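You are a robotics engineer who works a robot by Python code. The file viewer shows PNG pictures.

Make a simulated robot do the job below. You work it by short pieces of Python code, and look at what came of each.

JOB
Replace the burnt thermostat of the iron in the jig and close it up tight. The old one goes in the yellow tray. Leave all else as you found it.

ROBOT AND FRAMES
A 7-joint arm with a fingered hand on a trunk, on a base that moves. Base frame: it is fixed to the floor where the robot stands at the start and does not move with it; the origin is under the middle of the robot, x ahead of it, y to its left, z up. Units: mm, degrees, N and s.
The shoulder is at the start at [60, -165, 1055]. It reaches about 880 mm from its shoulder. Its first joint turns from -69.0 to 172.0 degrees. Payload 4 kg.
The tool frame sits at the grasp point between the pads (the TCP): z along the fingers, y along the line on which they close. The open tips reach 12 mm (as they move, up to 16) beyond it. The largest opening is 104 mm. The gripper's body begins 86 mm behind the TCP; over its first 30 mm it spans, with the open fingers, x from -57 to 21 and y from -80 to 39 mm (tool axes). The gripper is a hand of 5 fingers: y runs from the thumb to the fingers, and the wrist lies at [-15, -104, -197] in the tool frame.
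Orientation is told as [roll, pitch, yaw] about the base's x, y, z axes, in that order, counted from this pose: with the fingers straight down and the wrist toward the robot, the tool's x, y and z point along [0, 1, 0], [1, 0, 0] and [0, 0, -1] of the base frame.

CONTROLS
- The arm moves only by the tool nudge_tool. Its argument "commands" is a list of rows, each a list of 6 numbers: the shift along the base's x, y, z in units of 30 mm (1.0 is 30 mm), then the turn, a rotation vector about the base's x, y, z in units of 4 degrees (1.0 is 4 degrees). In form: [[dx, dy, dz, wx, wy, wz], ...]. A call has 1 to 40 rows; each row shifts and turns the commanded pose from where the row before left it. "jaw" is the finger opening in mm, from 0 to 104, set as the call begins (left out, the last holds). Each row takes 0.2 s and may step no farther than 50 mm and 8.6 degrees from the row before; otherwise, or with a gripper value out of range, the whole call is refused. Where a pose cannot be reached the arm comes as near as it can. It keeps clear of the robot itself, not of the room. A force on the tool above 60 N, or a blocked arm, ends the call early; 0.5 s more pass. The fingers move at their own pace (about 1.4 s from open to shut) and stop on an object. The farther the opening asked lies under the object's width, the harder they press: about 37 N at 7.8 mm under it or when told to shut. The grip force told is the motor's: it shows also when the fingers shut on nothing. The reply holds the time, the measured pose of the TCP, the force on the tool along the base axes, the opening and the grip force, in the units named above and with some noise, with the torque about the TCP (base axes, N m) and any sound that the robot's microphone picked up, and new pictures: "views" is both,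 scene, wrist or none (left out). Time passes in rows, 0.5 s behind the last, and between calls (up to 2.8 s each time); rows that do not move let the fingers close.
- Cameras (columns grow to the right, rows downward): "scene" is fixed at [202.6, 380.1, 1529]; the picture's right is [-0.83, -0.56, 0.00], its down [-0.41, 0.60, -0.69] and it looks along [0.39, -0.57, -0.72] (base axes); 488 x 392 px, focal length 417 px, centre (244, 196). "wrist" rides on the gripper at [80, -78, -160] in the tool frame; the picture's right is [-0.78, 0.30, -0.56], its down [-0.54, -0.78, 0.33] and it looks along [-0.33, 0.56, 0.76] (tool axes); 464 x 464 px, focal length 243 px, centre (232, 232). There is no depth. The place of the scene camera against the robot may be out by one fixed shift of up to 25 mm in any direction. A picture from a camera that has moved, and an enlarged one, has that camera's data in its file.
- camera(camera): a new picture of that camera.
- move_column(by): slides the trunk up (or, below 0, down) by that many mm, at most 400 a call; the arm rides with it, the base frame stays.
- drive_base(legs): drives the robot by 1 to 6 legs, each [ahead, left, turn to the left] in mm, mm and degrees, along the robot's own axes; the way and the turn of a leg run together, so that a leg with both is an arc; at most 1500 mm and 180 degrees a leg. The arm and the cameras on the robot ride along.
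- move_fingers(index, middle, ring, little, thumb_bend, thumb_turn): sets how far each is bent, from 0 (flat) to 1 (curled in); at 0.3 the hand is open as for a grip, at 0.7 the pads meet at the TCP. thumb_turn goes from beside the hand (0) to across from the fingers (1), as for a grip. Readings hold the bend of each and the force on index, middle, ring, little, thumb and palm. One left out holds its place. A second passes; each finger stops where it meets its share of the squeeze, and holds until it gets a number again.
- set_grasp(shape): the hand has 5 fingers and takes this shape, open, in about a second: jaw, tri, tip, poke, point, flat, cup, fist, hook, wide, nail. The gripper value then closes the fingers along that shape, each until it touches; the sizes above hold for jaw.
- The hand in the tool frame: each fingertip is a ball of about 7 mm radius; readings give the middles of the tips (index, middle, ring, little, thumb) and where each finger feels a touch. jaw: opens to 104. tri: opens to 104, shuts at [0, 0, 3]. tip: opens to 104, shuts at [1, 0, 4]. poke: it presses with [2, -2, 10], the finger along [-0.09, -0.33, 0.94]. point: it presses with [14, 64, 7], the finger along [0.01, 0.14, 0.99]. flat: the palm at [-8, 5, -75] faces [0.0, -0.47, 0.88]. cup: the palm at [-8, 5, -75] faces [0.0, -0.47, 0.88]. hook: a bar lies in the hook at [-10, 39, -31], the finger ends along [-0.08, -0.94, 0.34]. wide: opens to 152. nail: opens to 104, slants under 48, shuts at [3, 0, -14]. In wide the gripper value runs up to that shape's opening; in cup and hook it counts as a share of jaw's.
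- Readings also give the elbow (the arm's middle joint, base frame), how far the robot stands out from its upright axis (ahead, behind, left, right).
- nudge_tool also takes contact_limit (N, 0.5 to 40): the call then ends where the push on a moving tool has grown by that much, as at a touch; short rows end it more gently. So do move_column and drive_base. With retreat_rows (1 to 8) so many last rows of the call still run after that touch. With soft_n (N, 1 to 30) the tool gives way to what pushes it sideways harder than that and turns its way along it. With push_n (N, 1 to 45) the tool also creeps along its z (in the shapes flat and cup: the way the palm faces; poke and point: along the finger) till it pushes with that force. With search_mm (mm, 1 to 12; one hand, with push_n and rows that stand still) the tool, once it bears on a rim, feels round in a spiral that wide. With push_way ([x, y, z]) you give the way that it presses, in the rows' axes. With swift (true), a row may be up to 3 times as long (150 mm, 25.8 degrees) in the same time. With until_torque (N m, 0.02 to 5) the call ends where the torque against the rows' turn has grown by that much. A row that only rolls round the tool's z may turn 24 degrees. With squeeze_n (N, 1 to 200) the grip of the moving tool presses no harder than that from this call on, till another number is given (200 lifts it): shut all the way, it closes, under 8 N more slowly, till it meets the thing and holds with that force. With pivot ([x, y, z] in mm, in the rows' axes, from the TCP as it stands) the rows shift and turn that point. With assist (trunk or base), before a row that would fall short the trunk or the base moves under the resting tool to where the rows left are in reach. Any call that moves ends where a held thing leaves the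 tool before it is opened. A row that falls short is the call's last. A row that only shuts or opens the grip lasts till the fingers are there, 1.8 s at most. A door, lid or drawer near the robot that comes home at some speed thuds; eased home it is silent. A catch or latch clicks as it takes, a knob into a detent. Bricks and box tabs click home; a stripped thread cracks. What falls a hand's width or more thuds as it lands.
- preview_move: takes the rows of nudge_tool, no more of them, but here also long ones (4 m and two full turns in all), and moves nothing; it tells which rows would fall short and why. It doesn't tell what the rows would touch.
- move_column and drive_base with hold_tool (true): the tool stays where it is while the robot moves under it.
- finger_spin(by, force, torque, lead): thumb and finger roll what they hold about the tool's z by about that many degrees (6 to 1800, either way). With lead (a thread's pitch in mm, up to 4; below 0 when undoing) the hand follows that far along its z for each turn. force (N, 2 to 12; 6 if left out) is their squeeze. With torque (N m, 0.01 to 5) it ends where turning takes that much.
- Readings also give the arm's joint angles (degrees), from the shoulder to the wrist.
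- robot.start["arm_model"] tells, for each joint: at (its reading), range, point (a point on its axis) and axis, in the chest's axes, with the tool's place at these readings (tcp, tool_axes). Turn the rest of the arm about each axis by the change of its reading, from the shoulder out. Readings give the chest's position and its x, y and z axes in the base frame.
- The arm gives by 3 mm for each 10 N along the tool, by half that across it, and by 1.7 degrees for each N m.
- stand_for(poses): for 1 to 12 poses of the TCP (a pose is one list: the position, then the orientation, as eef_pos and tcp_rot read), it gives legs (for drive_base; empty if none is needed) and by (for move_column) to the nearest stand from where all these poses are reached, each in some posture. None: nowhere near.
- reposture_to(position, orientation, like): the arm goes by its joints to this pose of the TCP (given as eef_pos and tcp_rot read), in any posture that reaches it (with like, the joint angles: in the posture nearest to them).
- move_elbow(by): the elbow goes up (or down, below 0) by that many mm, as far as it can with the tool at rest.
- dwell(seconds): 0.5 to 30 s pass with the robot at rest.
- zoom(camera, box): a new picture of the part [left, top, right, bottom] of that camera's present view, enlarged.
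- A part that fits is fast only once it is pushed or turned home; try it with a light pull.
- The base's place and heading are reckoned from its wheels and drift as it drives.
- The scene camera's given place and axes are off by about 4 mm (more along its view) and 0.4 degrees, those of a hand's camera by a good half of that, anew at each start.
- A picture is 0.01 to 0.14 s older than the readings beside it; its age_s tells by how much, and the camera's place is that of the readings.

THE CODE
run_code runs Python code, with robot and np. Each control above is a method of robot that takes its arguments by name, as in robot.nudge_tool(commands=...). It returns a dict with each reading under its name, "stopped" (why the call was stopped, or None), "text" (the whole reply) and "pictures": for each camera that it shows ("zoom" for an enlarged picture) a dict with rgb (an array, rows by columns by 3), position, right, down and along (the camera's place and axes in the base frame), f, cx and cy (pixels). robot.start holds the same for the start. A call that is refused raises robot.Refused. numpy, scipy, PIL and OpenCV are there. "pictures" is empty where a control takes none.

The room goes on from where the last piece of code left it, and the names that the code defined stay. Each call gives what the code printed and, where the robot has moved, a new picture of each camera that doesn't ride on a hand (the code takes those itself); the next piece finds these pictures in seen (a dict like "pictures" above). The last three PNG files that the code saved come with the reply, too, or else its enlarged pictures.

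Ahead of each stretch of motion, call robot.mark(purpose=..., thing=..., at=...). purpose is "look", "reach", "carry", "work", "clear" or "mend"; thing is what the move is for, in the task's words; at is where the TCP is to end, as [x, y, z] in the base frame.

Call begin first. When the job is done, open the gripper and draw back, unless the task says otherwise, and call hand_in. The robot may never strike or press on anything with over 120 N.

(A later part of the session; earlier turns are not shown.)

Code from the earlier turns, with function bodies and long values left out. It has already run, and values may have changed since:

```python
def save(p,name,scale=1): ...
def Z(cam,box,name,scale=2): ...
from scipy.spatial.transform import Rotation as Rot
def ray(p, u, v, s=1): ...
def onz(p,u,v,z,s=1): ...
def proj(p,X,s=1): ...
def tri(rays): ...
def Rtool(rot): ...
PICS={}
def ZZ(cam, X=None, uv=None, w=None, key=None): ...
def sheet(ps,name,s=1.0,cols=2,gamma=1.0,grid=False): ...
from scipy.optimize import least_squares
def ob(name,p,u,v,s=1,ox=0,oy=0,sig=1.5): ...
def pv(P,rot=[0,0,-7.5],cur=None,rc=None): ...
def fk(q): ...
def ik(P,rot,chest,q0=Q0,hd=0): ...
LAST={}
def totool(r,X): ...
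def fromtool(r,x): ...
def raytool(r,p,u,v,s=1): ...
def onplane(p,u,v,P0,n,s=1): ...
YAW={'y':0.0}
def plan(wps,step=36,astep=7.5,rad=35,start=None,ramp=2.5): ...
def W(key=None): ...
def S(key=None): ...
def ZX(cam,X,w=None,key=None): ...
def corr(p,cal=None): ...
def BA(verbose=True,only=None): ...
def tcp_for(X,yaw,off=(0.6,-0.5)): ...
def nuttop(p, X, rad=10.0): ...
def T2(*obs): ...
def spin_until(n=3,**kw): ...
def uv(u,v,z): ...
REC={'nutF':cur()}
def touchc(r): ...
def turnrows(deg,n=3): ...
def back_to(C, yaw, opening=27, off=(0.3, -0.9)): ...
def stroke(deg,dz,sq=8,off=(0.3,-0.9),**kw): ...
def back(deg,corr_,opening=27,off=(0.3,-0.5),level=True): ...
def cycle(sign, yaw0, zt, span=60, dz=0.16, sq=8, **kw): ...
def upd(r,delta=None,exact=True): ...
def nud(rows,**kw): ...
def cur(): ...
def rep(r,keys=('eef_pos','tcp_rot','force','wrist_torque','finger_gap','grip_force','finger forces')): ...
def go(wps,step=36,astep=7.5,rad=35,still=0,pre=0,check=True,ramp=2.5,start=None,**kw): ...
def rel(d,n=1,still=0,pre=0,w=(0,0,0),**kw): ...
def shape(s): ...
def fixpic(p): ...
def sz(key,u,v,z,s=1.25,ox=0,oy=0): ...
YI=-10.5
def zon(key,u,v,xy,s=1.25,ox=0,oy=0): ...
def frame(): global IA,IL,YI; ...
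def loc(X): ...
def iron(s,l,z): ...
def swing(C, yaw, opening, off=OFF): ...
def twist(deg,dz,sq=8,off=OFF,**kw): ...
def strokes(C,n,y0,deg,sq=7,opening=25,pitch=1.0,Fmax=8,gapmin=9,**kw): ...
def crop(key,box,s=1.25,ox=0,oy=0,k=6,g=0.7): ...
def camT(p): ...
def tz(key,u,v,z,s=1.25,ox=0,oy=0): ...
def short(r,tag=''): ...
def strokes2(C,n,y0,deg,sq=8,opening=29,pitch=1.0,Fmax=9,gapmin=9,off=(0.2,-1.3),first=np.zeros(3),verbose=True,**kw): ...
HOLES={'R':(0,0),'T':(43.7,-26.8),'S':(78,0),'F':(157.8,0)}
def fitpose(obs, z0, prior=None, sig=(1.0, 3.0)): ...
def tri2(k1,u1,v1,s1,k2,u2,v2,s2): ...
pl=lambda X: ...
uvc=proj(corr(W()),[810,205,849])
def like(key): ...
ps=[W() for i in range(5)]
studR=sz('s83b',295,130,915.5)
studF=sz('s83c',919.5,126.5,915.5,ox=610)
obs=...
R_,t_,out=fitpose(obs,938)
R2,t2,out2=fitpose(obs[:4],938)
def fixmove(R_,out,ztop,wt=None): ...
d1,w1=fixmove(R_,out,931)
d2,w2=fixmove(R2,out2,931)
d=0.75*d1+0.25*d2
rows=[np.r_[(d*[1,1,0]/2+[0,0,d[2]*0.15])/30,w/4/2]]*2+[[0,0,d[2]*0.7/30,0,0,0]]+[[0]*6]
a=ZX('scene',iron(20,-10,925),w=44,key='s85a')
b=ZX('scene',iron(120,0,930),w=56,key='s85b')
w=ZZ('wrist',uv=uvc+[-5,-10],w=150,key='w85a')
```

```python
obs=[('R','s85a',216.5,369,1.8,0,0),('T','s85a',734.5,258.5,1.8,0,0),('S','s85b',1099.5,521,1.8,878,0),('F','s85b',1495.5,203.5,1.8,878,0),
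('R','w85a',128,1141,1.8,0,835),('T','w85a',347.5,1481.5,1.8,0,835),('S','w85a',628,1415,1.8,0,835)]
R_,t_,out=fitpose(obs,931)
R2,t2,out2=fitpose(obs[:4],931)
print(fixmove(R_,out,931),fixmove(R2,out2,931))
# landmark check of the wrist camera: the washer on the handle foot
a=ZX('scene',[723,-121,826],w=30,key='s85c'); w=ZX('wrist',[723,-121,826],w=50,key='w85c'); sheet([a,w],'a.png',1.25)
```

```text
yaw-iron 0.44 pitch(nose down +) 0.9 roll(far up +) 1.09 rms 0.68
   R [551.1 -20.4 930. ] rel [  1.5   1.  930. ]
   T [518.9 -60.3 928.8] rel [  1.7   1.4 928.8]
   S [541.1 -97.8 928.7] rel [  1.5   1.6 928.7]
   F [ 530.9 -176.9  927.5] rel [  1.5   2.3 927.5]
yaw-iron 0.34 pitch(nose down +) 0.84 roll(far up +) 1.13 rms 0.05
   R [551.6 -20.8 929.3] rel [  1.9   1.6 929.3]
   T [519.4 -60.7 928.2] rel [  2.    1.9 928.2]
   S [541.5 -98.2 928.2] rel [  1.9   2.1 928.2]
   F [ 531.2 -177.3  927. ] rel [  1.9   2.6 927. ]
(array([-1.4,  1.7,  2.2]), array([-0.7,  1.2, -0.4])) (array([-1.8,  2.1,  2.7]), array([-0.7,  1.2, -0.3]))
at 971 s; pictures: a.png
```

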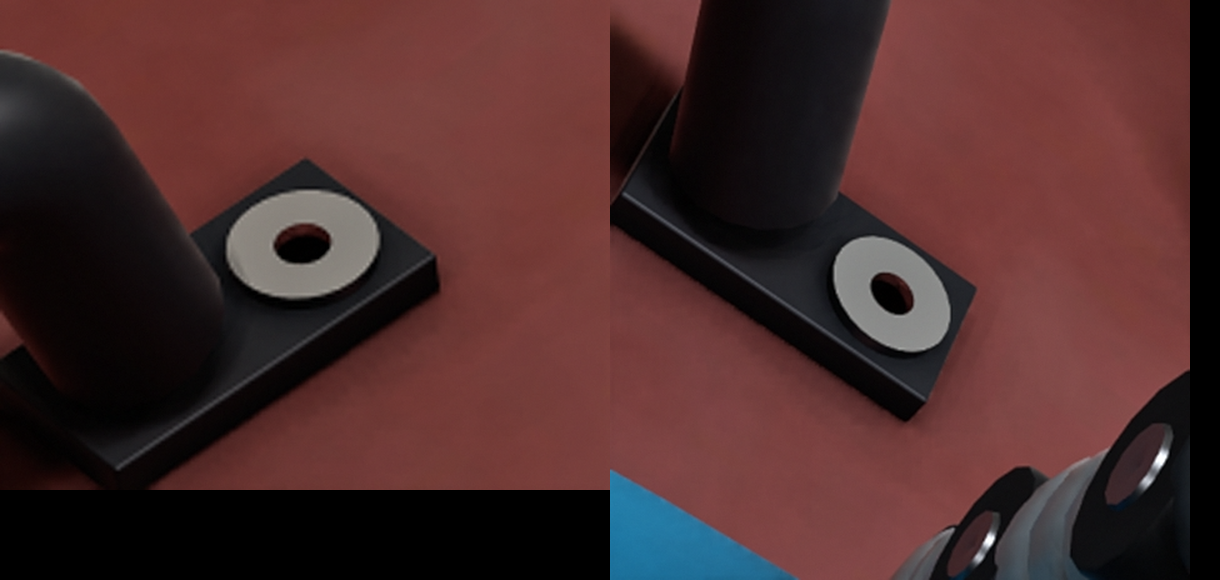

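```python
print('washer scene',sz('s85c',302,244,827),'wrist',sz('w85c',892,293,827,ox=610))
def inhand(key,pts,s,ox,oy,Rprior):
    p=camT(PICS[key])
    def f(x):
        R=Rot.from_rotvec(x[3:],degrees=True).as_matrix()@Rprior
        r=[]
        for h,(u,v) in pts.items(): r+=list((proj(p,R@np.r_[HOLES[h],0]+x[:3])-np.array([u-ox,v-oy])/s)/0.3)
        return np.r_[r,x[3:]/0.7]
    res=least_squares(f,[72,0,-3,0,0,0]); R=Rot.from_rotvec(res.x[3:],degrees=True).as_matrix()@Rprior
    return R@[72,0,0]+res.x[:3],res.x[3:],np.sqrt(np.mean(res.fun**2))
Rw=np.c_[IA,IL,[0,0,1]]
print(inhand('w83a',dict(R=(1089,285),T=(1235,531),S=(1421,489)),1.8,878,0,Rtool([-0.1,-0.1,-7.8]).T@Rw))
Rp=Rtool([6.4,-2.5,-7.7]).T@R_
print(inhand('w84a',dict(R=(1076.5,304.5),T=(1227,536),S=(1420,492)),1.8,878,0,Rp))
print(inhand('w85a',dict(R=(128,1141),T=(347.5,1481.5),S=(628,1415)),1.8,0,835,Rp))
print(corr(PICS['w85a'])['position'], cur()[:3]+Rtool(cur()[3:])@camT(PICS['w85a'])['position'])
for z in (929,930,931,932,933): print(z,loc(sz('s85a',216.5,369,z+1,1.8)),loc(sz('s85b',1495.5,203.5,z-1,1.8,878)))
```

```text
washer scene [ 722.7 -120.3  827. ] wrist [ 720.9 -119.6  827. ]
(array([ 0.4, -2.3, -2.3]), array([ 1.1,  0.3, -0.2]), np.float64(0.7076246293385866))
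(array([ 0.2, -2.7, -1.3]), array([ 1.1, -0.1,  0.3]), np.float64(0.8150973909790953))
(array([-0.2, -2.1, -0.7]), array([ 0.7,  0.6, -0. ]), np.float64(0.5049817863804443))
[ 464.7  -16.  1091.5] [ 463.7  -14.6 1092. ]
929 [  1.5   1.2 930. ] [158.8   1.9 928. ]
930 [  0.9   0.6 931. ] [158.    1.3 929. ]
931 [  0.3  -0.1 932. ] [157.1   0.7 930. ]
932 [ -0.3  -0.7 933. ] [156.3   0.  931. ]
933 [ -0.9  -1.4 934. ] [155.4  -0.6 932. ]
at 971 s; pictures: none, as the robot has not moved
```

```python
d=-0.8*IA-1.15*IL; w=-0.8*IL-1.0*IA+[0,0,-0.33]
rows=[np.r_[d/30,w/4],[0,0,-1/30,0,0,0]]+[[0,0,-2.5/30,0,0,0]]*6
r=rep(nud(rows,contact_limit=2.5))
w=ZZ('wrist',uv=uvc,w=220,key='w86a'); a=ZX('scene',iron(78,0,915),w=115,key='s86a')
sheet([a,w],'a.png',1.8,gamma=0.8)
```

```text
t 973.2 est [540.8 -89.  912.3] eef_pos=[540.1, -88.7, 911.0] tcp_rot=[5.5, -1.3, -7.6] force=[0.7, -0.7, -0.2] wrist_torque=[-0.02, 0.01, 0.01] finger_gap=95.5 grip_force=13.8 finger forces=[7.7, 4.2, 2.0, 0.0, 13.3, 0.0]
   > touch: [[6.3, 48.5, -1.1], [-9.3, 45.7, 3.9], [-25.8, 43.8, -0.2], -, [0.6, -49.3, -2.2]]
at 973 s; pictures: scene, a.png
```

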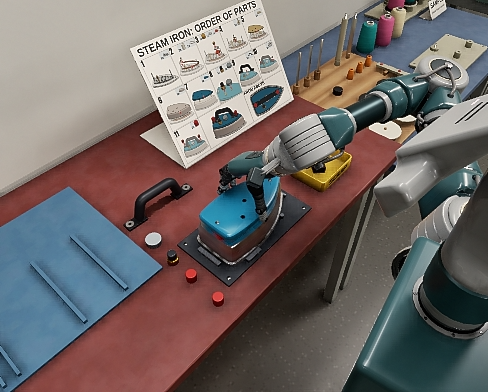

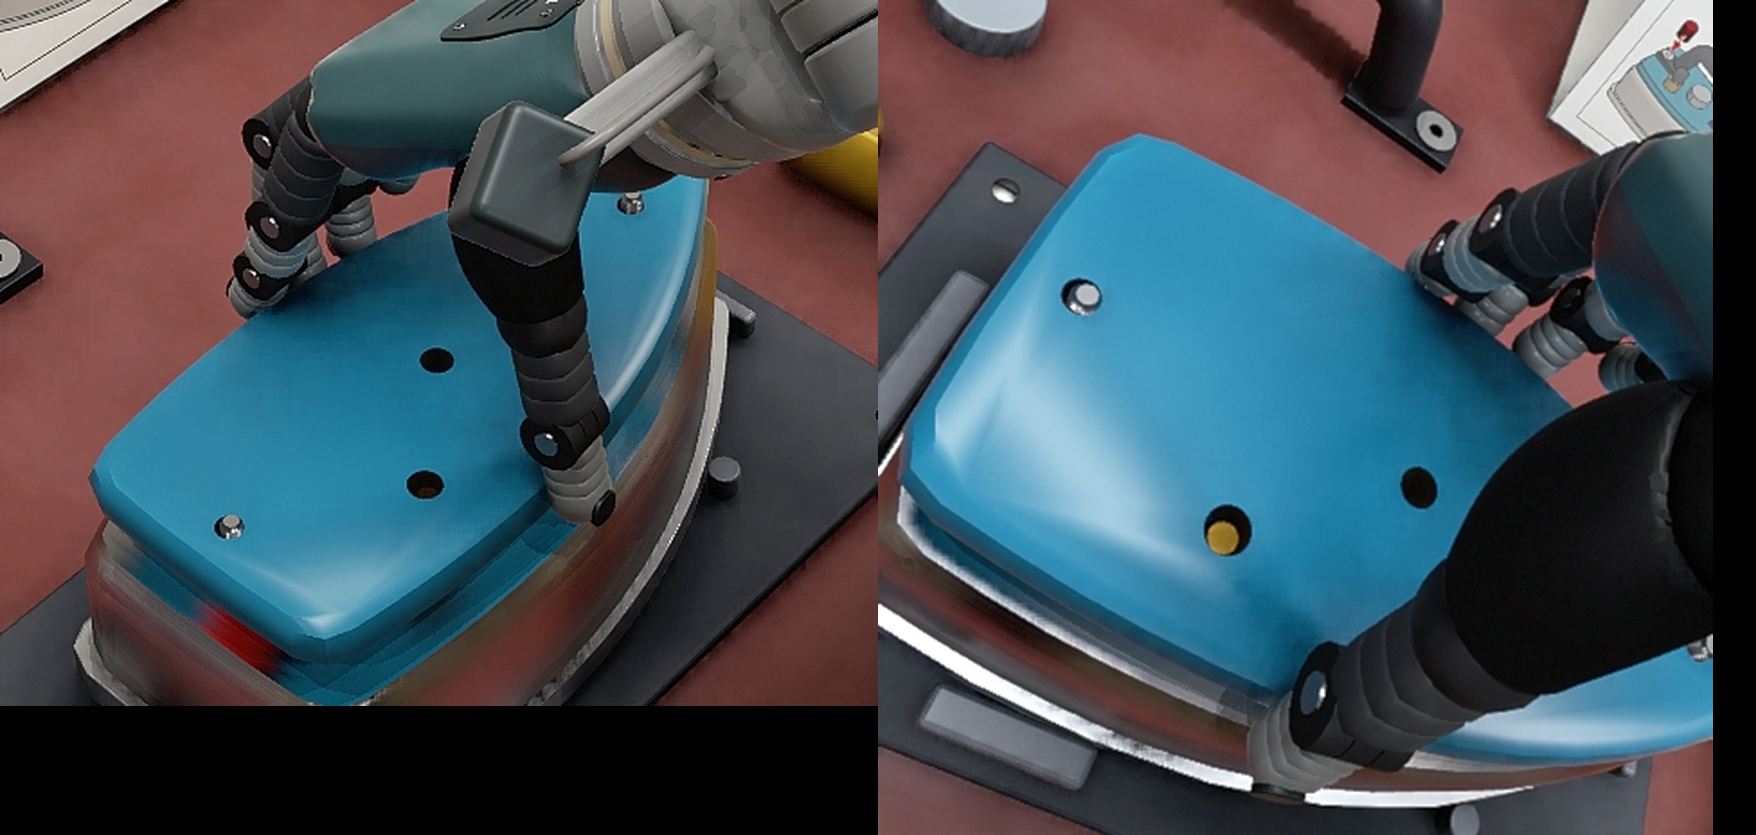

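```python
rows=[np.r_[(0.3*IA+[0,0,-4])/30,-0.5*IL/4]]+[[0,0,-4/30,0,0,0]]*2+[[0,0,-2.5/30,0,0,0]]*3
r=rep(nud(rows,contact_limit=3.5))
w=ZZ('wrist',uv=uvc,w=220,key='w87a'); a=ZX('scene',iron(78,0,895),w=115,key='s87a')
sheet([a,w],'a.png',1.8,gamma=0.8)
b=ZX('scene',[640,50,830],w=60,key='s87b'); c_=ZZ('scene',uv=(235,85),w=90); sheet([b,c_],'b.png',1.8)
```

```text
t 975.1 est [541.7 -88.4 895.3] eef_pos=[541.7, -88.4, 895.3] tcp_rot=[5.0, -1.2, -7.7] force=[0.5, -0.3, -0.1] wrist_torque=[0.06, 0.07, 0.03] finger_gap=95.1 grip_force=13.9 finger forces=[8.7, 3.7, 1.7, 0.0, 13.7, 0.1]
   > touch: [[5.8, 47.6, 0.3], [-10.4, 45.1, 3.7], [-25.9, 43.2, -0.5], -, [0.4, -48.5, -2.0]]
   > stopped in row 6: the force on the tool changed by as much as was asked; the commanded pose now lies on the row's line, as far along as the tool got
at 975 s; pictures: scene, a.png, b.png
```

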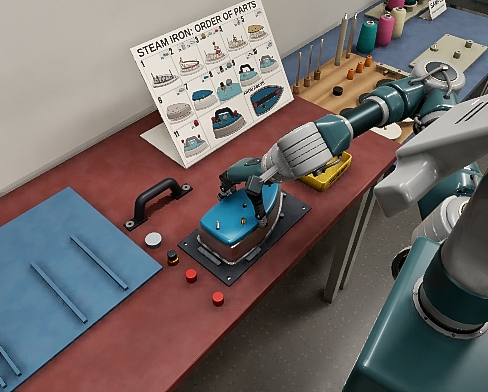

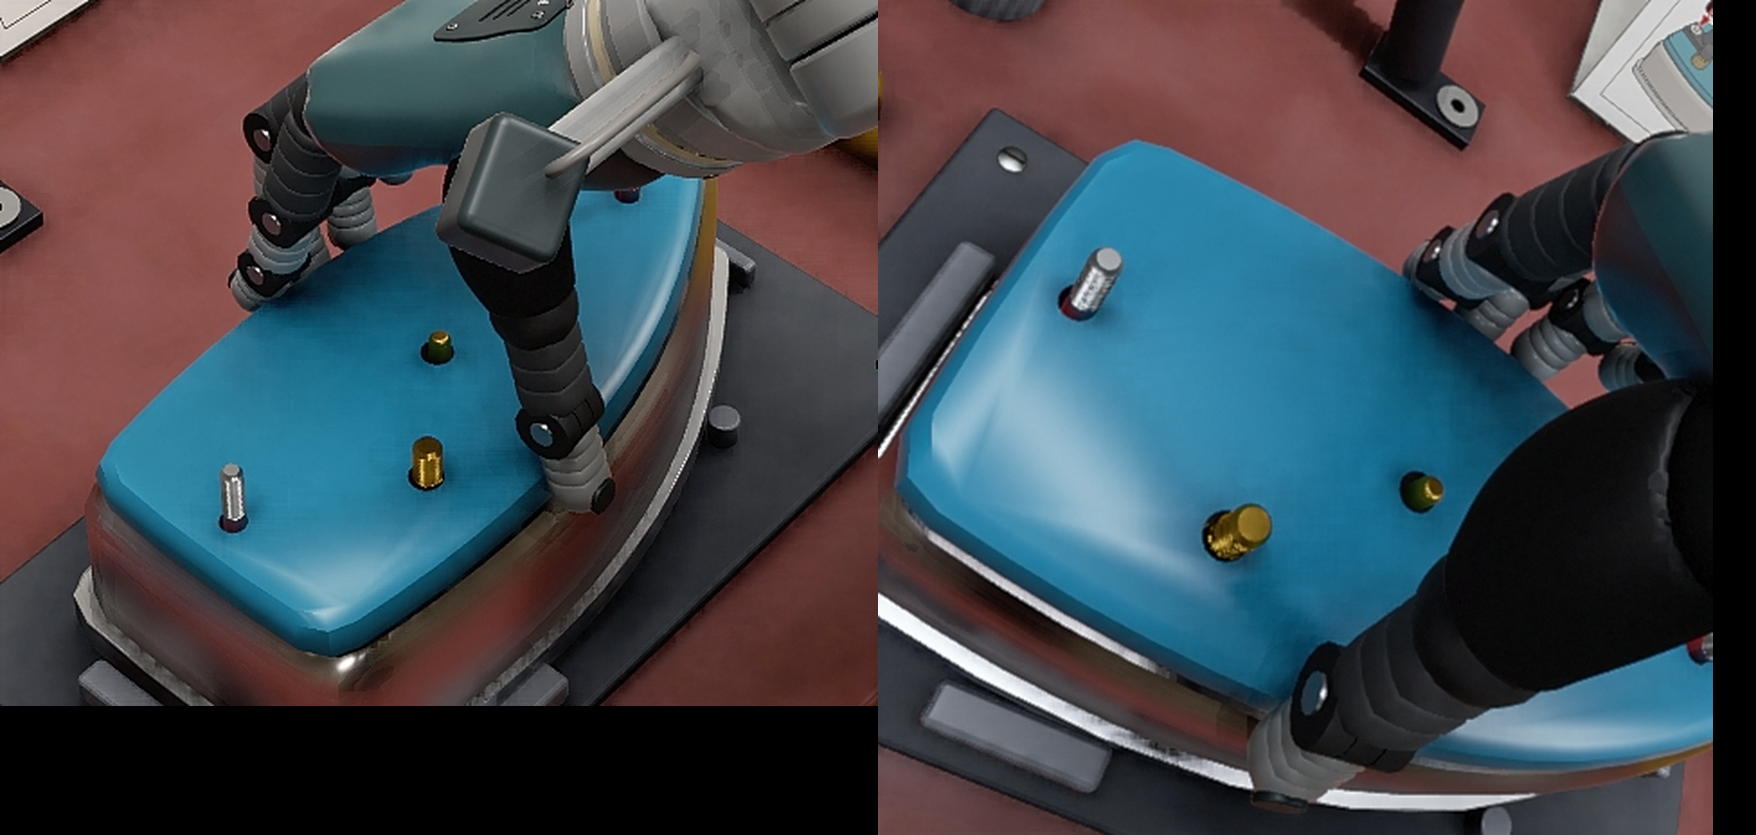

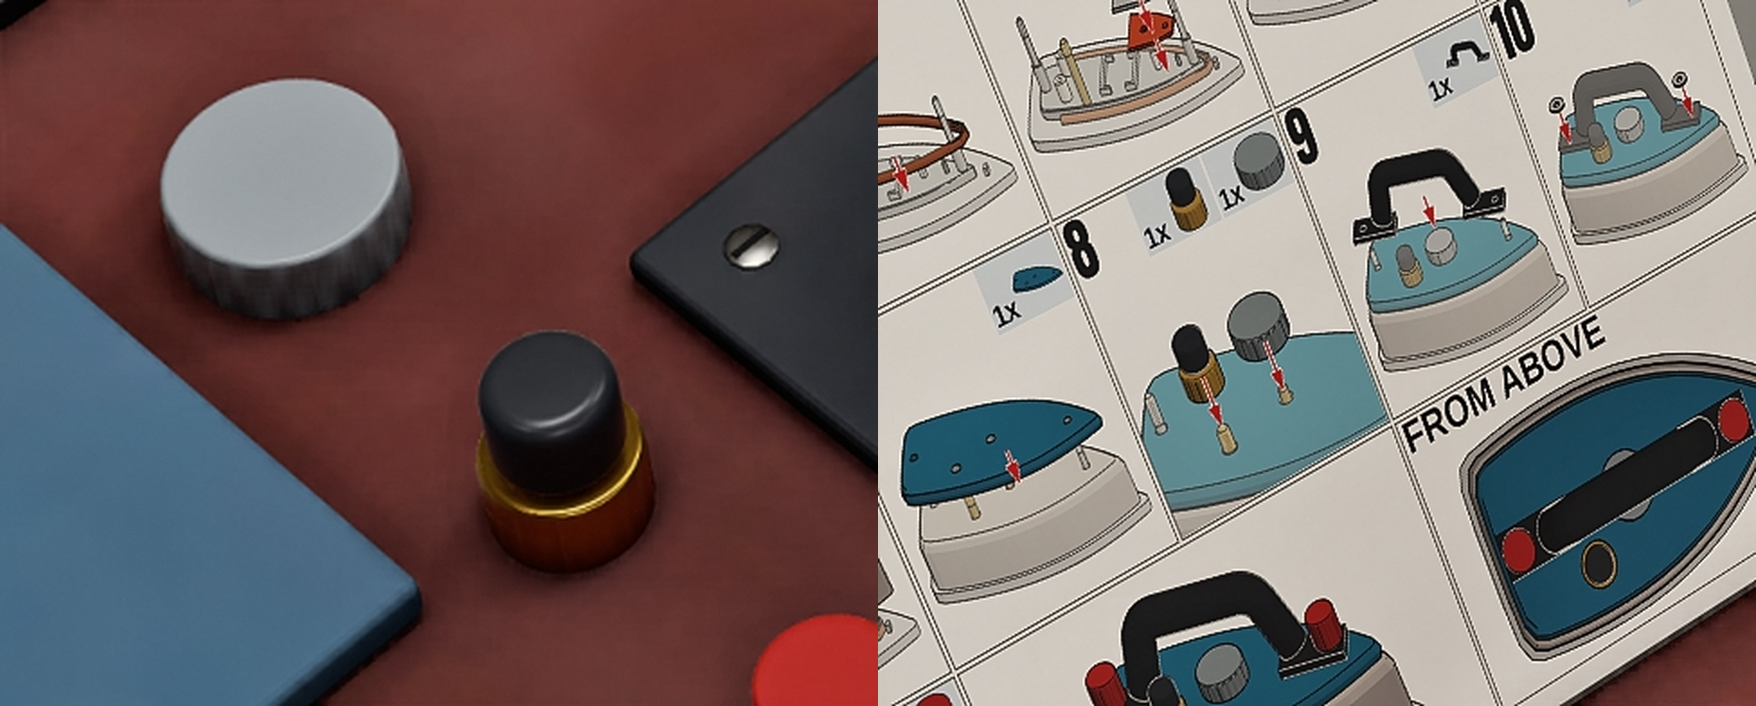

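```python
print('cover top',zon('s87a',233.5,521,studR,1.8)[2],zon('s87a',426,477,iron(43.7,-26.8,0),1.8)[2])
print('btn cap',sz('s87b',549,374,848.3,1.8),'collar',sz('s87b',558.5,455,832.6,1.8),'base',sz('s87b',571,503,820,1.8))
print('dial',sz('s87b',281,173,831,1.8))
print('jig corner',sz('s87b',632,258,828,1.8),sz('s87b',878,440,828,1.8),'mat corner',sz('s87b',418,585,826.6,1.8))
Tt=sz('s87a',427,445,907,1.8); print('tube',Tt,iron(43.7,-26.8,907))
c=cur()
for y0,y1 in [(-30,-210),(-45,-195),(-60,-210)]:
    rows,Q=plan([[c[0],c[1],950,c[5]],[Tt[0],Tt[1],950,y0],[Tt[0],Tt[1],912,y0],[Tt[0],Tt[1],912,(y0+y1)/2],[Tt[0],Tt[1],912,y1]],step=48,astep=8.4,rad=1,ramp=0.5)
    print(y0,y1,len(rows),robot.preview_move(commands=rows)['text'][:300])
```

```text
cover top 895.473008808142 895.2450565672968
btn cap [614.3  52.9 848.3] collar [613.4  55.  832.6] base [613.8  54.3 820. ]
dial [679.3  39.2 831. ]
jig corner [629.6  21.2 828. ] [581.   26.2 828. ] mat corner [618.6  79.2 826.6]
tube [518.4 -59.  907. ] [517.8 -58.4 907. ]
-30 -210 26 every row is in reach
fingertips at the last pose, as now bent (base frame): [[469.0, -38.0, 907.0], [480.0, -25.0, 907.0], [490.0, -12.0, 911.0], [498.0, 2.0, 925.0], [566.0, -88.0, 909.0]]
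-45 -195 25 every row is in reach
fingertips at the last pose, as now bent (base frame): [[465.0, -52.0, 907.0], [472.0, -36.0, 907.0], [478.0, -21.0, 911.0], [482.0, -6.0, 925.0], [572.0, -74.0, 909.0]]
-60 -210 26 every row is in reach
fingertips at the last pose, as now bent (base frame): [[469.0, -38.0, 907.0], [480.0, -25.0, 907.0], [490.0, -12.0, 911.0], [498.0, 1.0, 925.0], [566.0, -88.0, 909.0]]
at 975 s; pictures: scene
```

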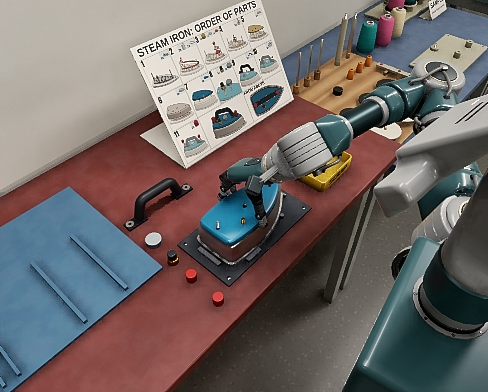

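```python
c=cur(); REC['cover_seated']=c
B=np.array([613.9,54.0,832.4]); G=tcp_for(B,-15,off=(0.2,-1.3)); print(G)
robot.mark(purpose='reach',thing='steam button',at=list(G))
r=go([[c[0],c[1],955,3,-1,c[5]],[G[0]-10,G[1]-25,935,0,0,-14],[G[0],G[1],885,0,0,-15]],pre=2,jaw=112)
r=shape('tri')
w=ZX('wrist',[630,50,830],w=150,key='w88a'); a=ZX('scene',iron(78,0,895),w=100,key='s88a')
sheet([a,w],'a.png',1.8,gamma=0.8)
```

```text
[615.1  53.5 832.4]
t 978.9 est [615.1  53.  884. ] eef_pos=[615.1, 52.7, 883.2] tcp_rot=[-0.2, -0.1, -14.9] force=[-0.2, 0.2, 0.0] wrist_torque=[-0.03, 0.0, 0.01] finger_gap=107.9 grip_force=0.0 finger forces=[0.0, 0.0, 0.1, 0.0, 0.1, 0.0]
t 979.8 est [615.1  52.9 883.9] eef_pos=[615.0, 52.8, 883.7] tcp_rot=[-0.2, -0.1, -14.8] force=[-0.2, 0.7, 0.1] wrist_torque=[0.0, 0.01, -0.01] finger_gap=98.9 grip_force=0.0 finger forces=[0.0, 0.0, 0.1, 0.0, 0.0, 0.0]
at 980 s; pictures: scene, a.png
```

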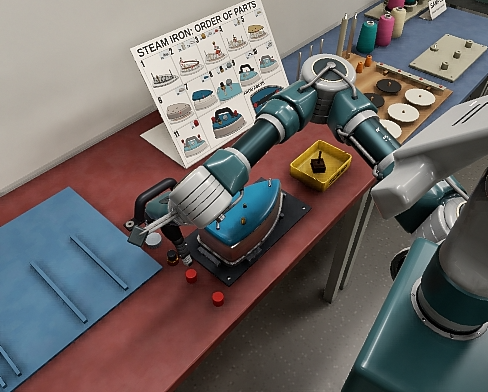

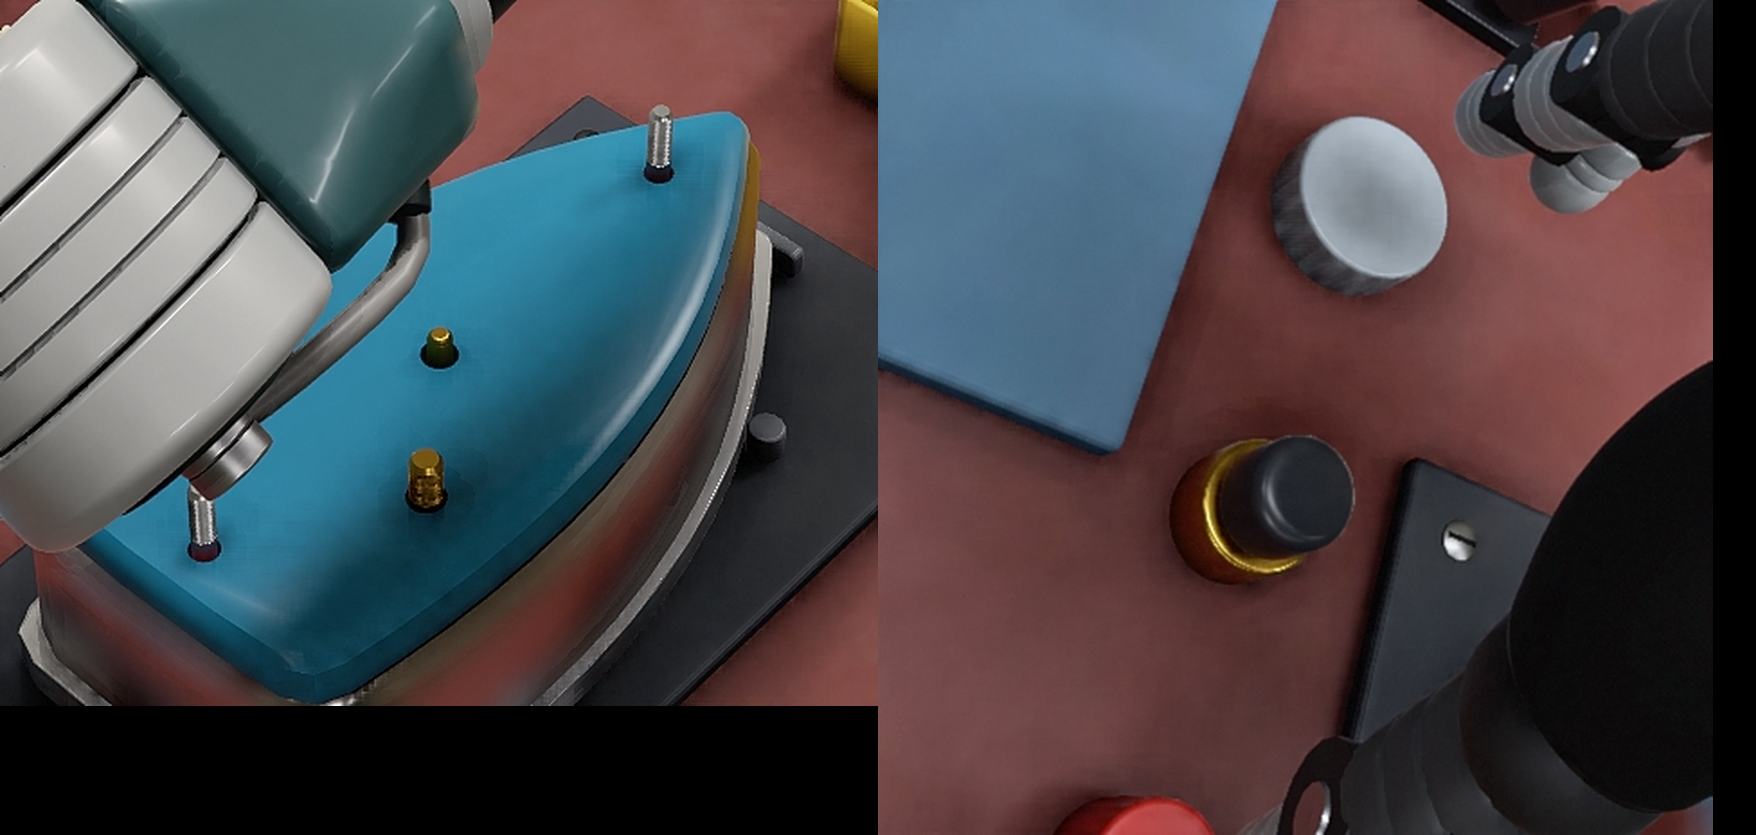

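```python
print('btn cap',sz('w88a',1309,493,848.3,1.8,878),'collar',sz('w88a',1264,505,832.6,1.8,878),'base',sz('w88a',1231,519,820,1.8,878),'dial',sz('w88a',1375,197,831,1.8,878))
print(tri2('w88a',1375-878,197,1.8,'s87b',281,173,1.8),tri2('w88a',1309-878,493,1.8,'s87b',549,374,1.8))
a=ZX('scene',iron(60,-13,902),w=30,key='s88b'); b=ZX('scene',iron(157.8,0,905),w=30,key='s88c'); sheet([a,b],'a.png',1.8)
print(proj(corr(a),iron(43.7,-26.8,907),1.8),proj(corr(a),iron(78,0,902.4),1.8),proj(corr(b),iron(157.8,0,915.5),1.8)+[878,0],proj(corr(b),iron(157.8,0,896.3),1.8)+[878,0])
```

```text
btn cap [612.2  54.6 848.3] collar [612.8  54.8 832.6] base [612.3  54.8 820. ] dial [677.6  40.3 831. ]
(array([673.5,  43.9, 839. ]), np.float64(1.4032438623243961)) (array([610.9,  56.4, 853.7]), np.float64(1.6120882821388425))
[431.5 542. ] [472.9 115. ] [1323.1  248.9] [1311.4  435.1]
at 980 s; pictures: a.png
```

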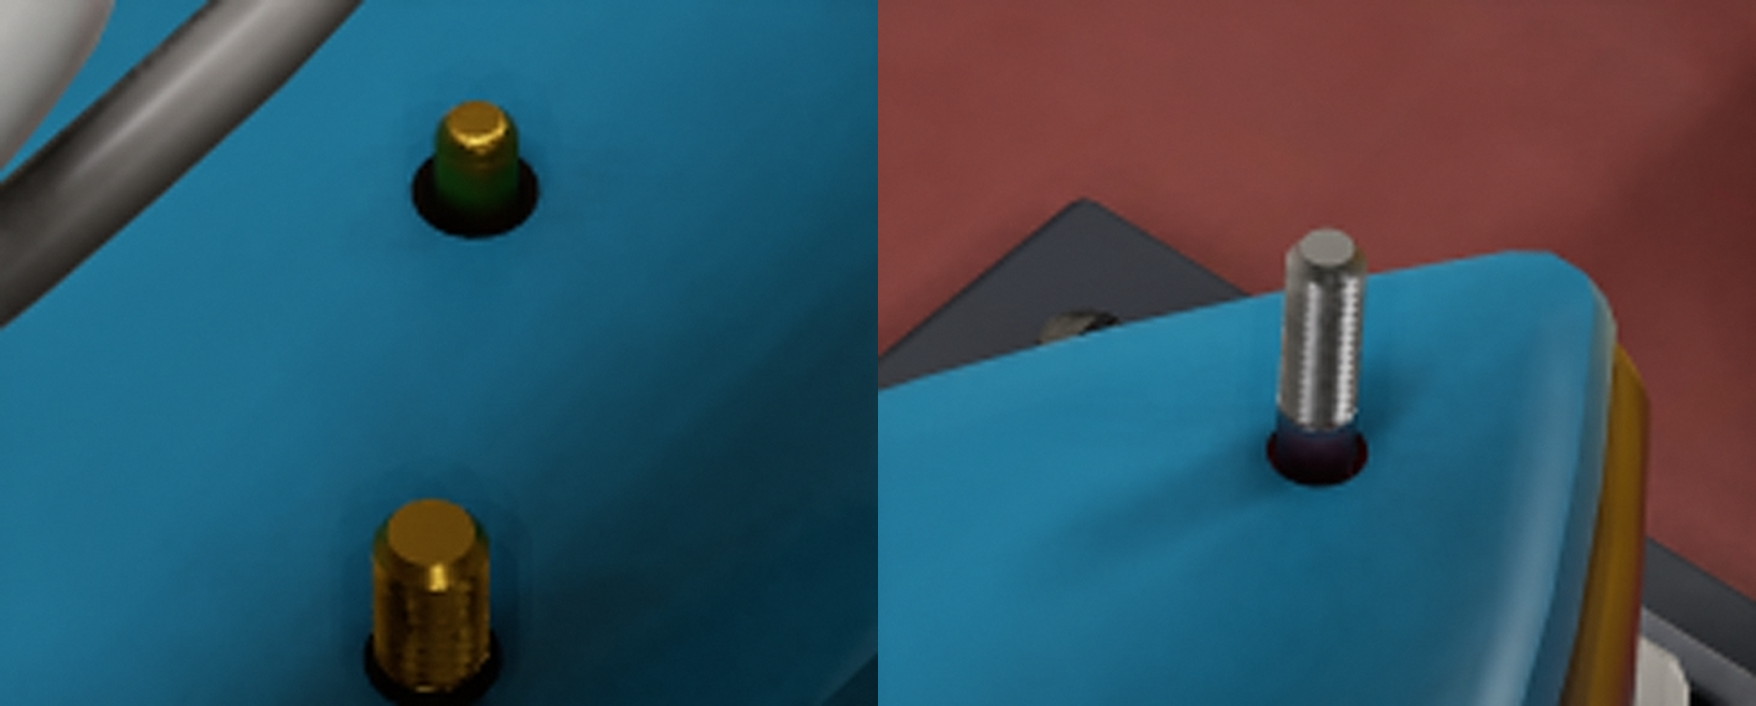

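```python
print(sz('s88b',432,531,908,1.8),sz('s88b',432.5,660,895,1.8),iron(43.7,-26.8,908)); print('spindle',sz('s88b',476,118,902.4,1.8),sz('s88b',475.5,190,895,1.8))
B=np.array([613.2,54.4,832.6]); G=tcp_for(B,-15,off=(0.2,-1.3))
r=go([[G[0],G[1],G[2],-15]],jaw=36,pre=2,step=18)
r=rel([0,0,0],n=3,jaw=0,squeeze_n=8)
print(r['fingertips'])
uvb=proj(corr(W()),[613,54,836])
w=ZZ('wrist',uv=uvb,w=90,key='w89a'); a=ZX('scene',[613,54,835],w=40,key='s89a')
sheet([a,w],'a.png',1.8,gamma=0.7)
```

```text
[517.8 -58.6 908. ] [517.5 -58.2 895. ] [517.8 -58.4 908. ]
spindle [539.4 -95.9 902.4] [539.3 -95.8 895. ]
t 983.0 est [614.3  54.1 832.2] eef_pos=[614.1, 54.3, 831.8] tcp_rot=[0.0, 0.0, -15.3] force=[1.0, -0.1, 0.0] wrist_torque=[-0.03, 0.01, 0.01] finger_gap=36.9 grip_force=0.1 finger forces=[0.2, 0.1, 0.1, 0.0, 0.0, 0.1]
t 984.9 est [614.2  54.1 832.1] eef_pos=[614.0, 54.1, 831.9] tcp_rot=[0.0, 0.1, -15.3] force=[0.1, -1.3, -0.9] wrist_torque=[-0.01, -0.02, -0.01] finger_gap=16.5 grip_force=5.6 finger forces=[1.9, 2.5, 0.0, 0.0, 4.3, 0.0]
   > mean force: [0.1, -0.25, 0.3]
   > touch: [[6.2, 9.6, 2.5], [-6.2, 8.2, 3.3], -, -, [0.1, -12.0, 3.4]]
[[9.0, 13.6, 4.5], [-7.8, 14.2, 3.8], [-24.2, -6.8, -58.7], [-35.5, -7.5, -66.2], [-0.2, -18.0, 2.9]]
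at 985 s; pictures: scene, a.png
```

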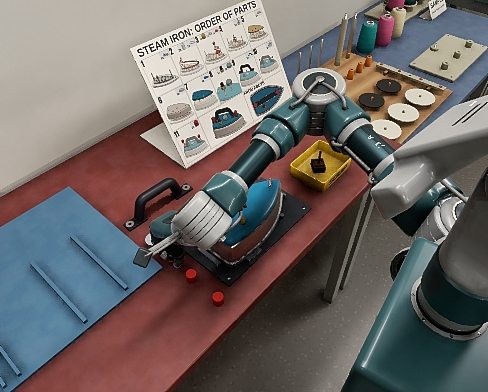

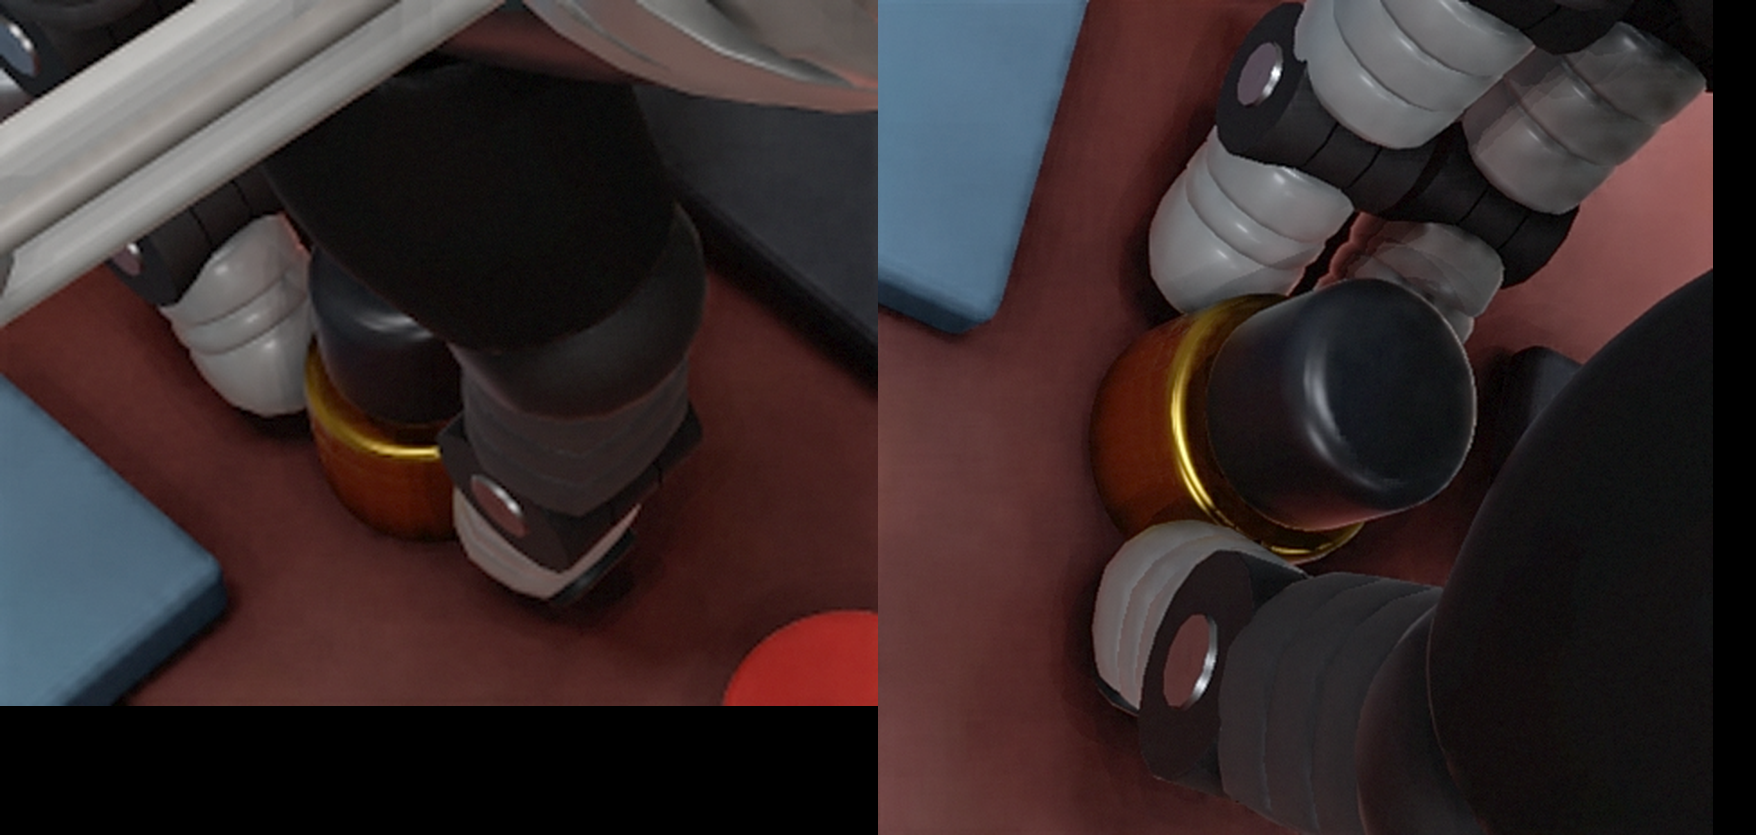

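```python
print('in hand: cap',tz('w89a',1386,392,-16.2,1.8,878),'collar',tz('w89a',1283,424,-0.5,1.8,878))
TB=np.array([517.7,-58.5,0]); OB=(0.3,-1.3)
c=cur(); G=tcp_for(TB+[0,0,924],-45,off=OB)
robot.mark(purpose='carry',thing='steam button',at=[G[0],G[1],914])
r=go([[c[0],c[1],900,-15],[590,20,955,-25],[G[0],G[1],955,-45],[G[0],G[1],924,-45]],step=28,still=1)
w=ZZ('wrist',uv=uvb+[-8,3],w=90,key='w90a'); a=ZX('scene',TB+[0,0,915],w=40,key='s90a')
sheet([a,w],'a.png',1.8,gamma=0.7)
```

```text
in hand: cap [  0.9  -2.3 -16.2] collar [ 0.5 -1.5 -0.5]
t 987.8 est [518.5 -60.2 923.9] eef_pos=[518.7, -61.0, 923.8] tcp_rot=[-0.2, -0.1, -45.0] force=[-0.4, -0.1, 0.0] wrist_torque=[0.04, 0.02, 0.0] finger_gap=16.1 grip_force=5.2 finger forces=[2.5, 3.2, 0.0, 0.0, 5.3, 0.0]
   > touch: [[7.4, 9.0, 1.8], [-5.7, 9.0, 3.3], -, -, [-0.1, -11.9, 3.3]]
at 988 s; pictures: scene, a.png
```

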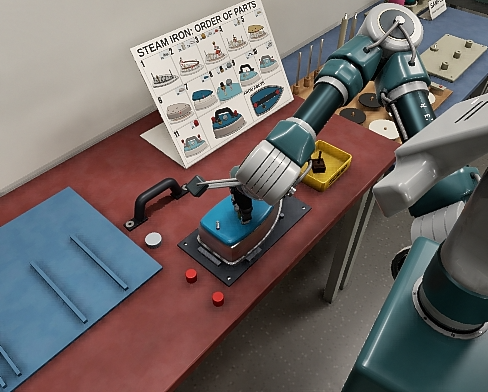

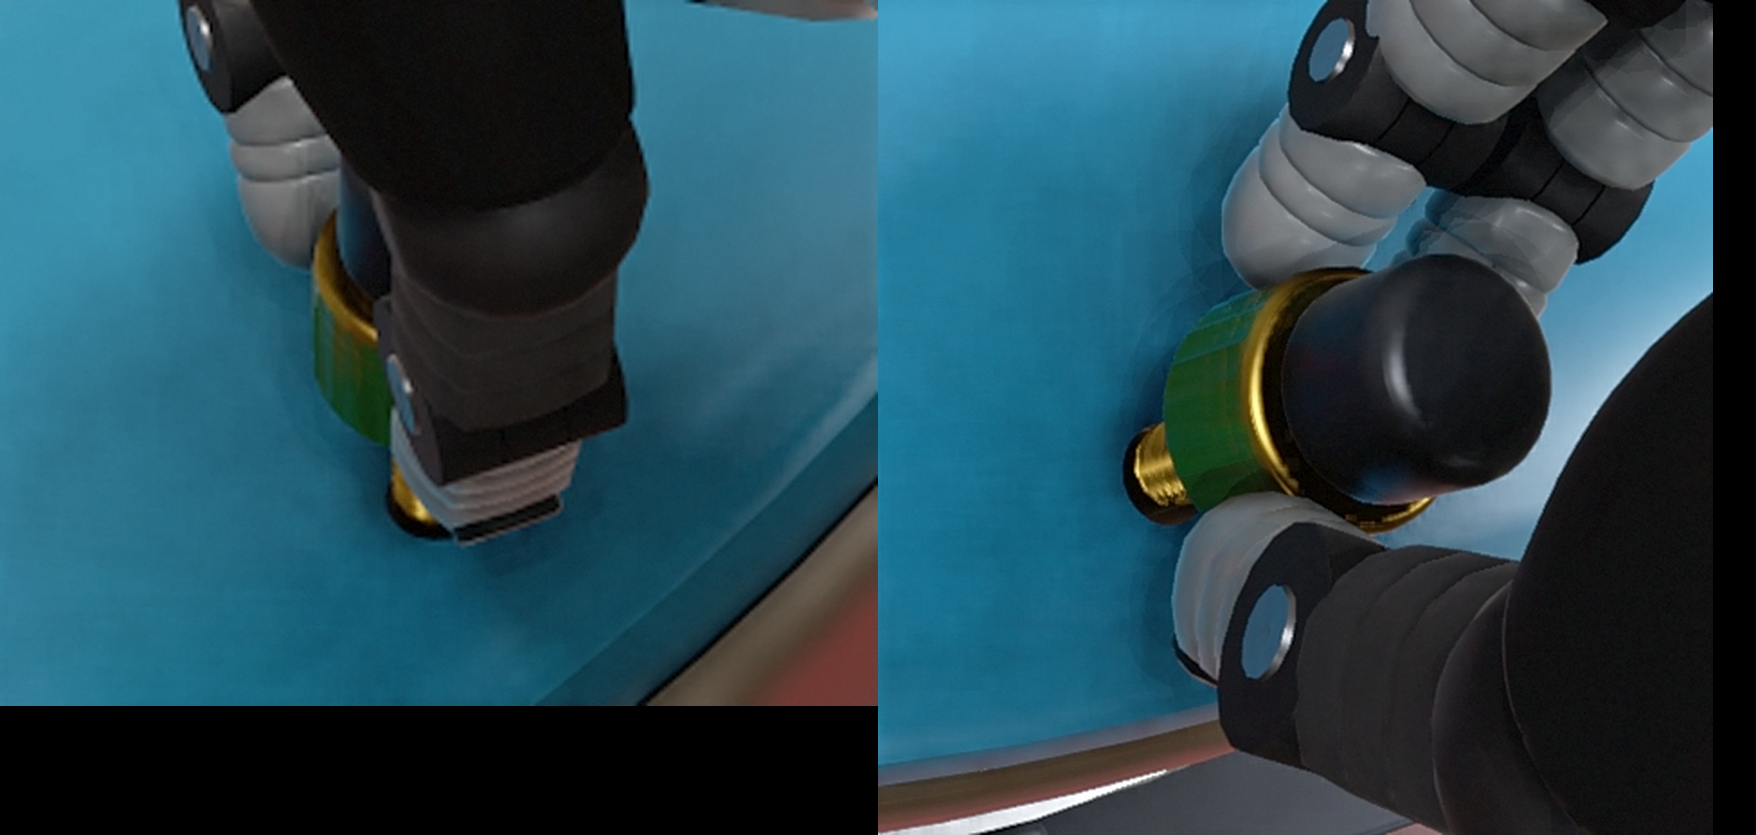

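```python
def cfit(key,pts,z,rad,s=1.8,ox=0,oy=0,c0=None):
    P=np.array([sz(key,u,v,z,s,ox,oy)[:2] for u,v in pts])
    c0=P.mean(0) if c0 is None else np.array(c0[:2])
    f=lambda c:np.linalg.norm(P-c[:2],axis=1)-(rad if rad else c[2])
    res=least_squares(f,np.r_[c0,5.]); return res.x if not rad else np.r_[res.x[:2],np.sqrt(np.mean(res.fun**2))]
hw=cfit('w90a',[(1123,470),(1127,448),(1142,430),(1128,497),(1145,517),(1168,524),(1190,519)],895,4.5,ox=878,c0=TB)
hs=cfit('s90a',[(386,505),(391,521),(407,534),(430,539),(448,536)],895,4.5,c0=TB)
print('hole wrist',hw,'scene',hs)
for z in (911,912,913):
    bw=cfit('w90a',[(1164,410),(1168,370),(1183,335),(1205,312),(1168,455),(1180,487),(1196,512)],z,11,ox=878,c0=TB)
    bs=cfit('s90a',[(315,378),(323,400),(340,420),(362,435),(388,445)],z,11,c0=TB)
    print(z,'wrist',bw,bw[:2]-hw[:2],'scene',bs,bs[:2]-hs[:2])
```

```text
hole wrist [515.8 -59.2   0.2] scene [517.9 -58.1   0.1]
911 wrist [517.5 -61.5   0.2] [ 1.6 -2.3] scene [519.5 -60.7   0.1] [ 1.6 -2.6]
912 wrist [517.5 -60.9   0.2] [ 1.6 -1.7] scene [519.  -60.    0.1] [ 1.1 -1.9]
913 wrist [517.4 -60.3   0.2] [ 1.6 -1.1] scene [518.5 -59.3   0.1] [ 0.6 -1.2]
at 988 s; pictures: none, as the robot has not moved
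```

```python
rows=[[-1.3/30,1.8/30,-1/30,0,0,0],[0,0,-1/30,0,0,0]]+[[0,0,-2/30,0,0,0]]*6
r=rep(nud(rows,contact_limit=2.0))
w=ZZ('wrist',uv=uvb+[-8,3],w=90,key='w91a'); a=ZX('scene',TB+[0,0,915],w=40,key='s91a')
sheet([a,w],'a.png',1.8,gamma=0.7)
```

```text
t 990.0 est [517.8 -58.9 913.3] eef_pos=[517.8, -58.9, 913.3] tcp_rot=[-0.2, -0.1, -45.0] force=[1.5, -0.8, -1.1] wrist_torque=[-0.02, -0.01, 0.02] finger_gap=17.0 grip_force=5.7 finger forces=[2.9, 4.0, 0.0, 0.0, 4.5, 0.0]
   > touch: [[7.2, 9.4, 3.3], [-6.4, 8.7, 2.6], -, -, [0.0, -10.6, 2.3]]
   > stopped in row 8: the force on the tool changed by as much as was asked; the commanded pose now lies on the row's line, as far along as the tool got
at 990 s; pictures: scene, a.png
```

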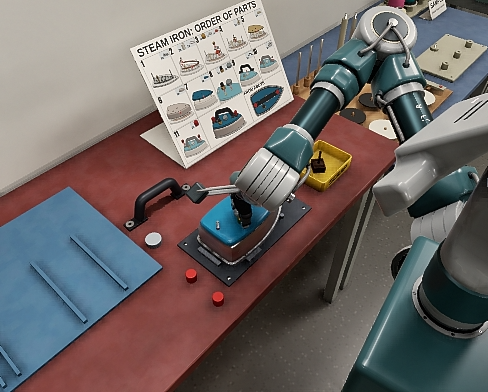

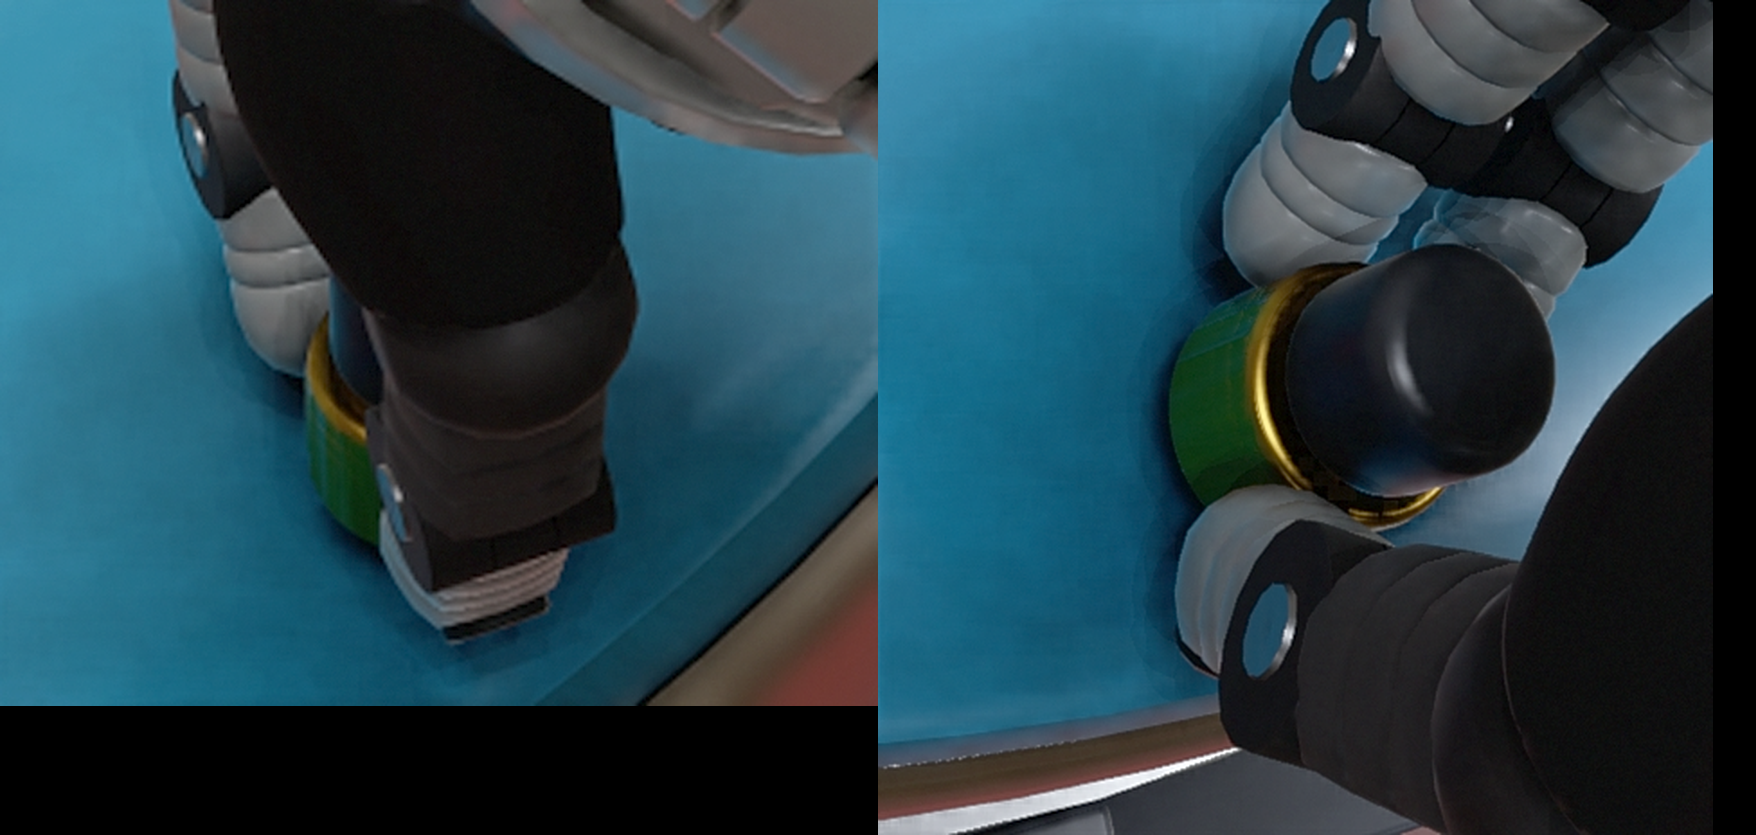

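```python
robot.mark(purpose='work',thing='steam button',at=[517.8,-58.9,909])
R=Rtool(LAST['r']['tcp_rot']); n=18
rows=[[0.15/30,-0.1/30,-0.7/30,0,0,0]]+[[0,0,-0.5/30/n,0,0,-150/4/n]]*n
r=nud(rows,pivot=[float(x) for x in R@np.array([OB[0],OB[1],0])]); YAW['y']=-195; rep(r)
w=ZZ('wrist',uv=uvb+[-8,3],w=90,key='w92a'); a=ZX('scene',TB+[0,0,915],w=40,key='s92a')
sheet([a,w],'a.png',1.8,gamma=0.7)
```

```text
t 994.2 est [515.7 -56.4 912.1] eef_pos=[515.4, -55.7, 912.1] tcp_rot=[0.1, -0.3, 165.0] force=[3.7, -1.9, -0.7] wrist_torque=[-0.01, -0.03, 0.04] finger_gap=15.1 grip_force=7.6 finger forces=[3.0, 2.3, 0.0, 0.0, 8.4, 0.0]
   > touch: [[7.0, 8.8, 2.2], [-7.3, 5.3, 2.3], -, -, [1.0, -13.8, 3.4]]
at 994 s; pictures: scene, a.png
```

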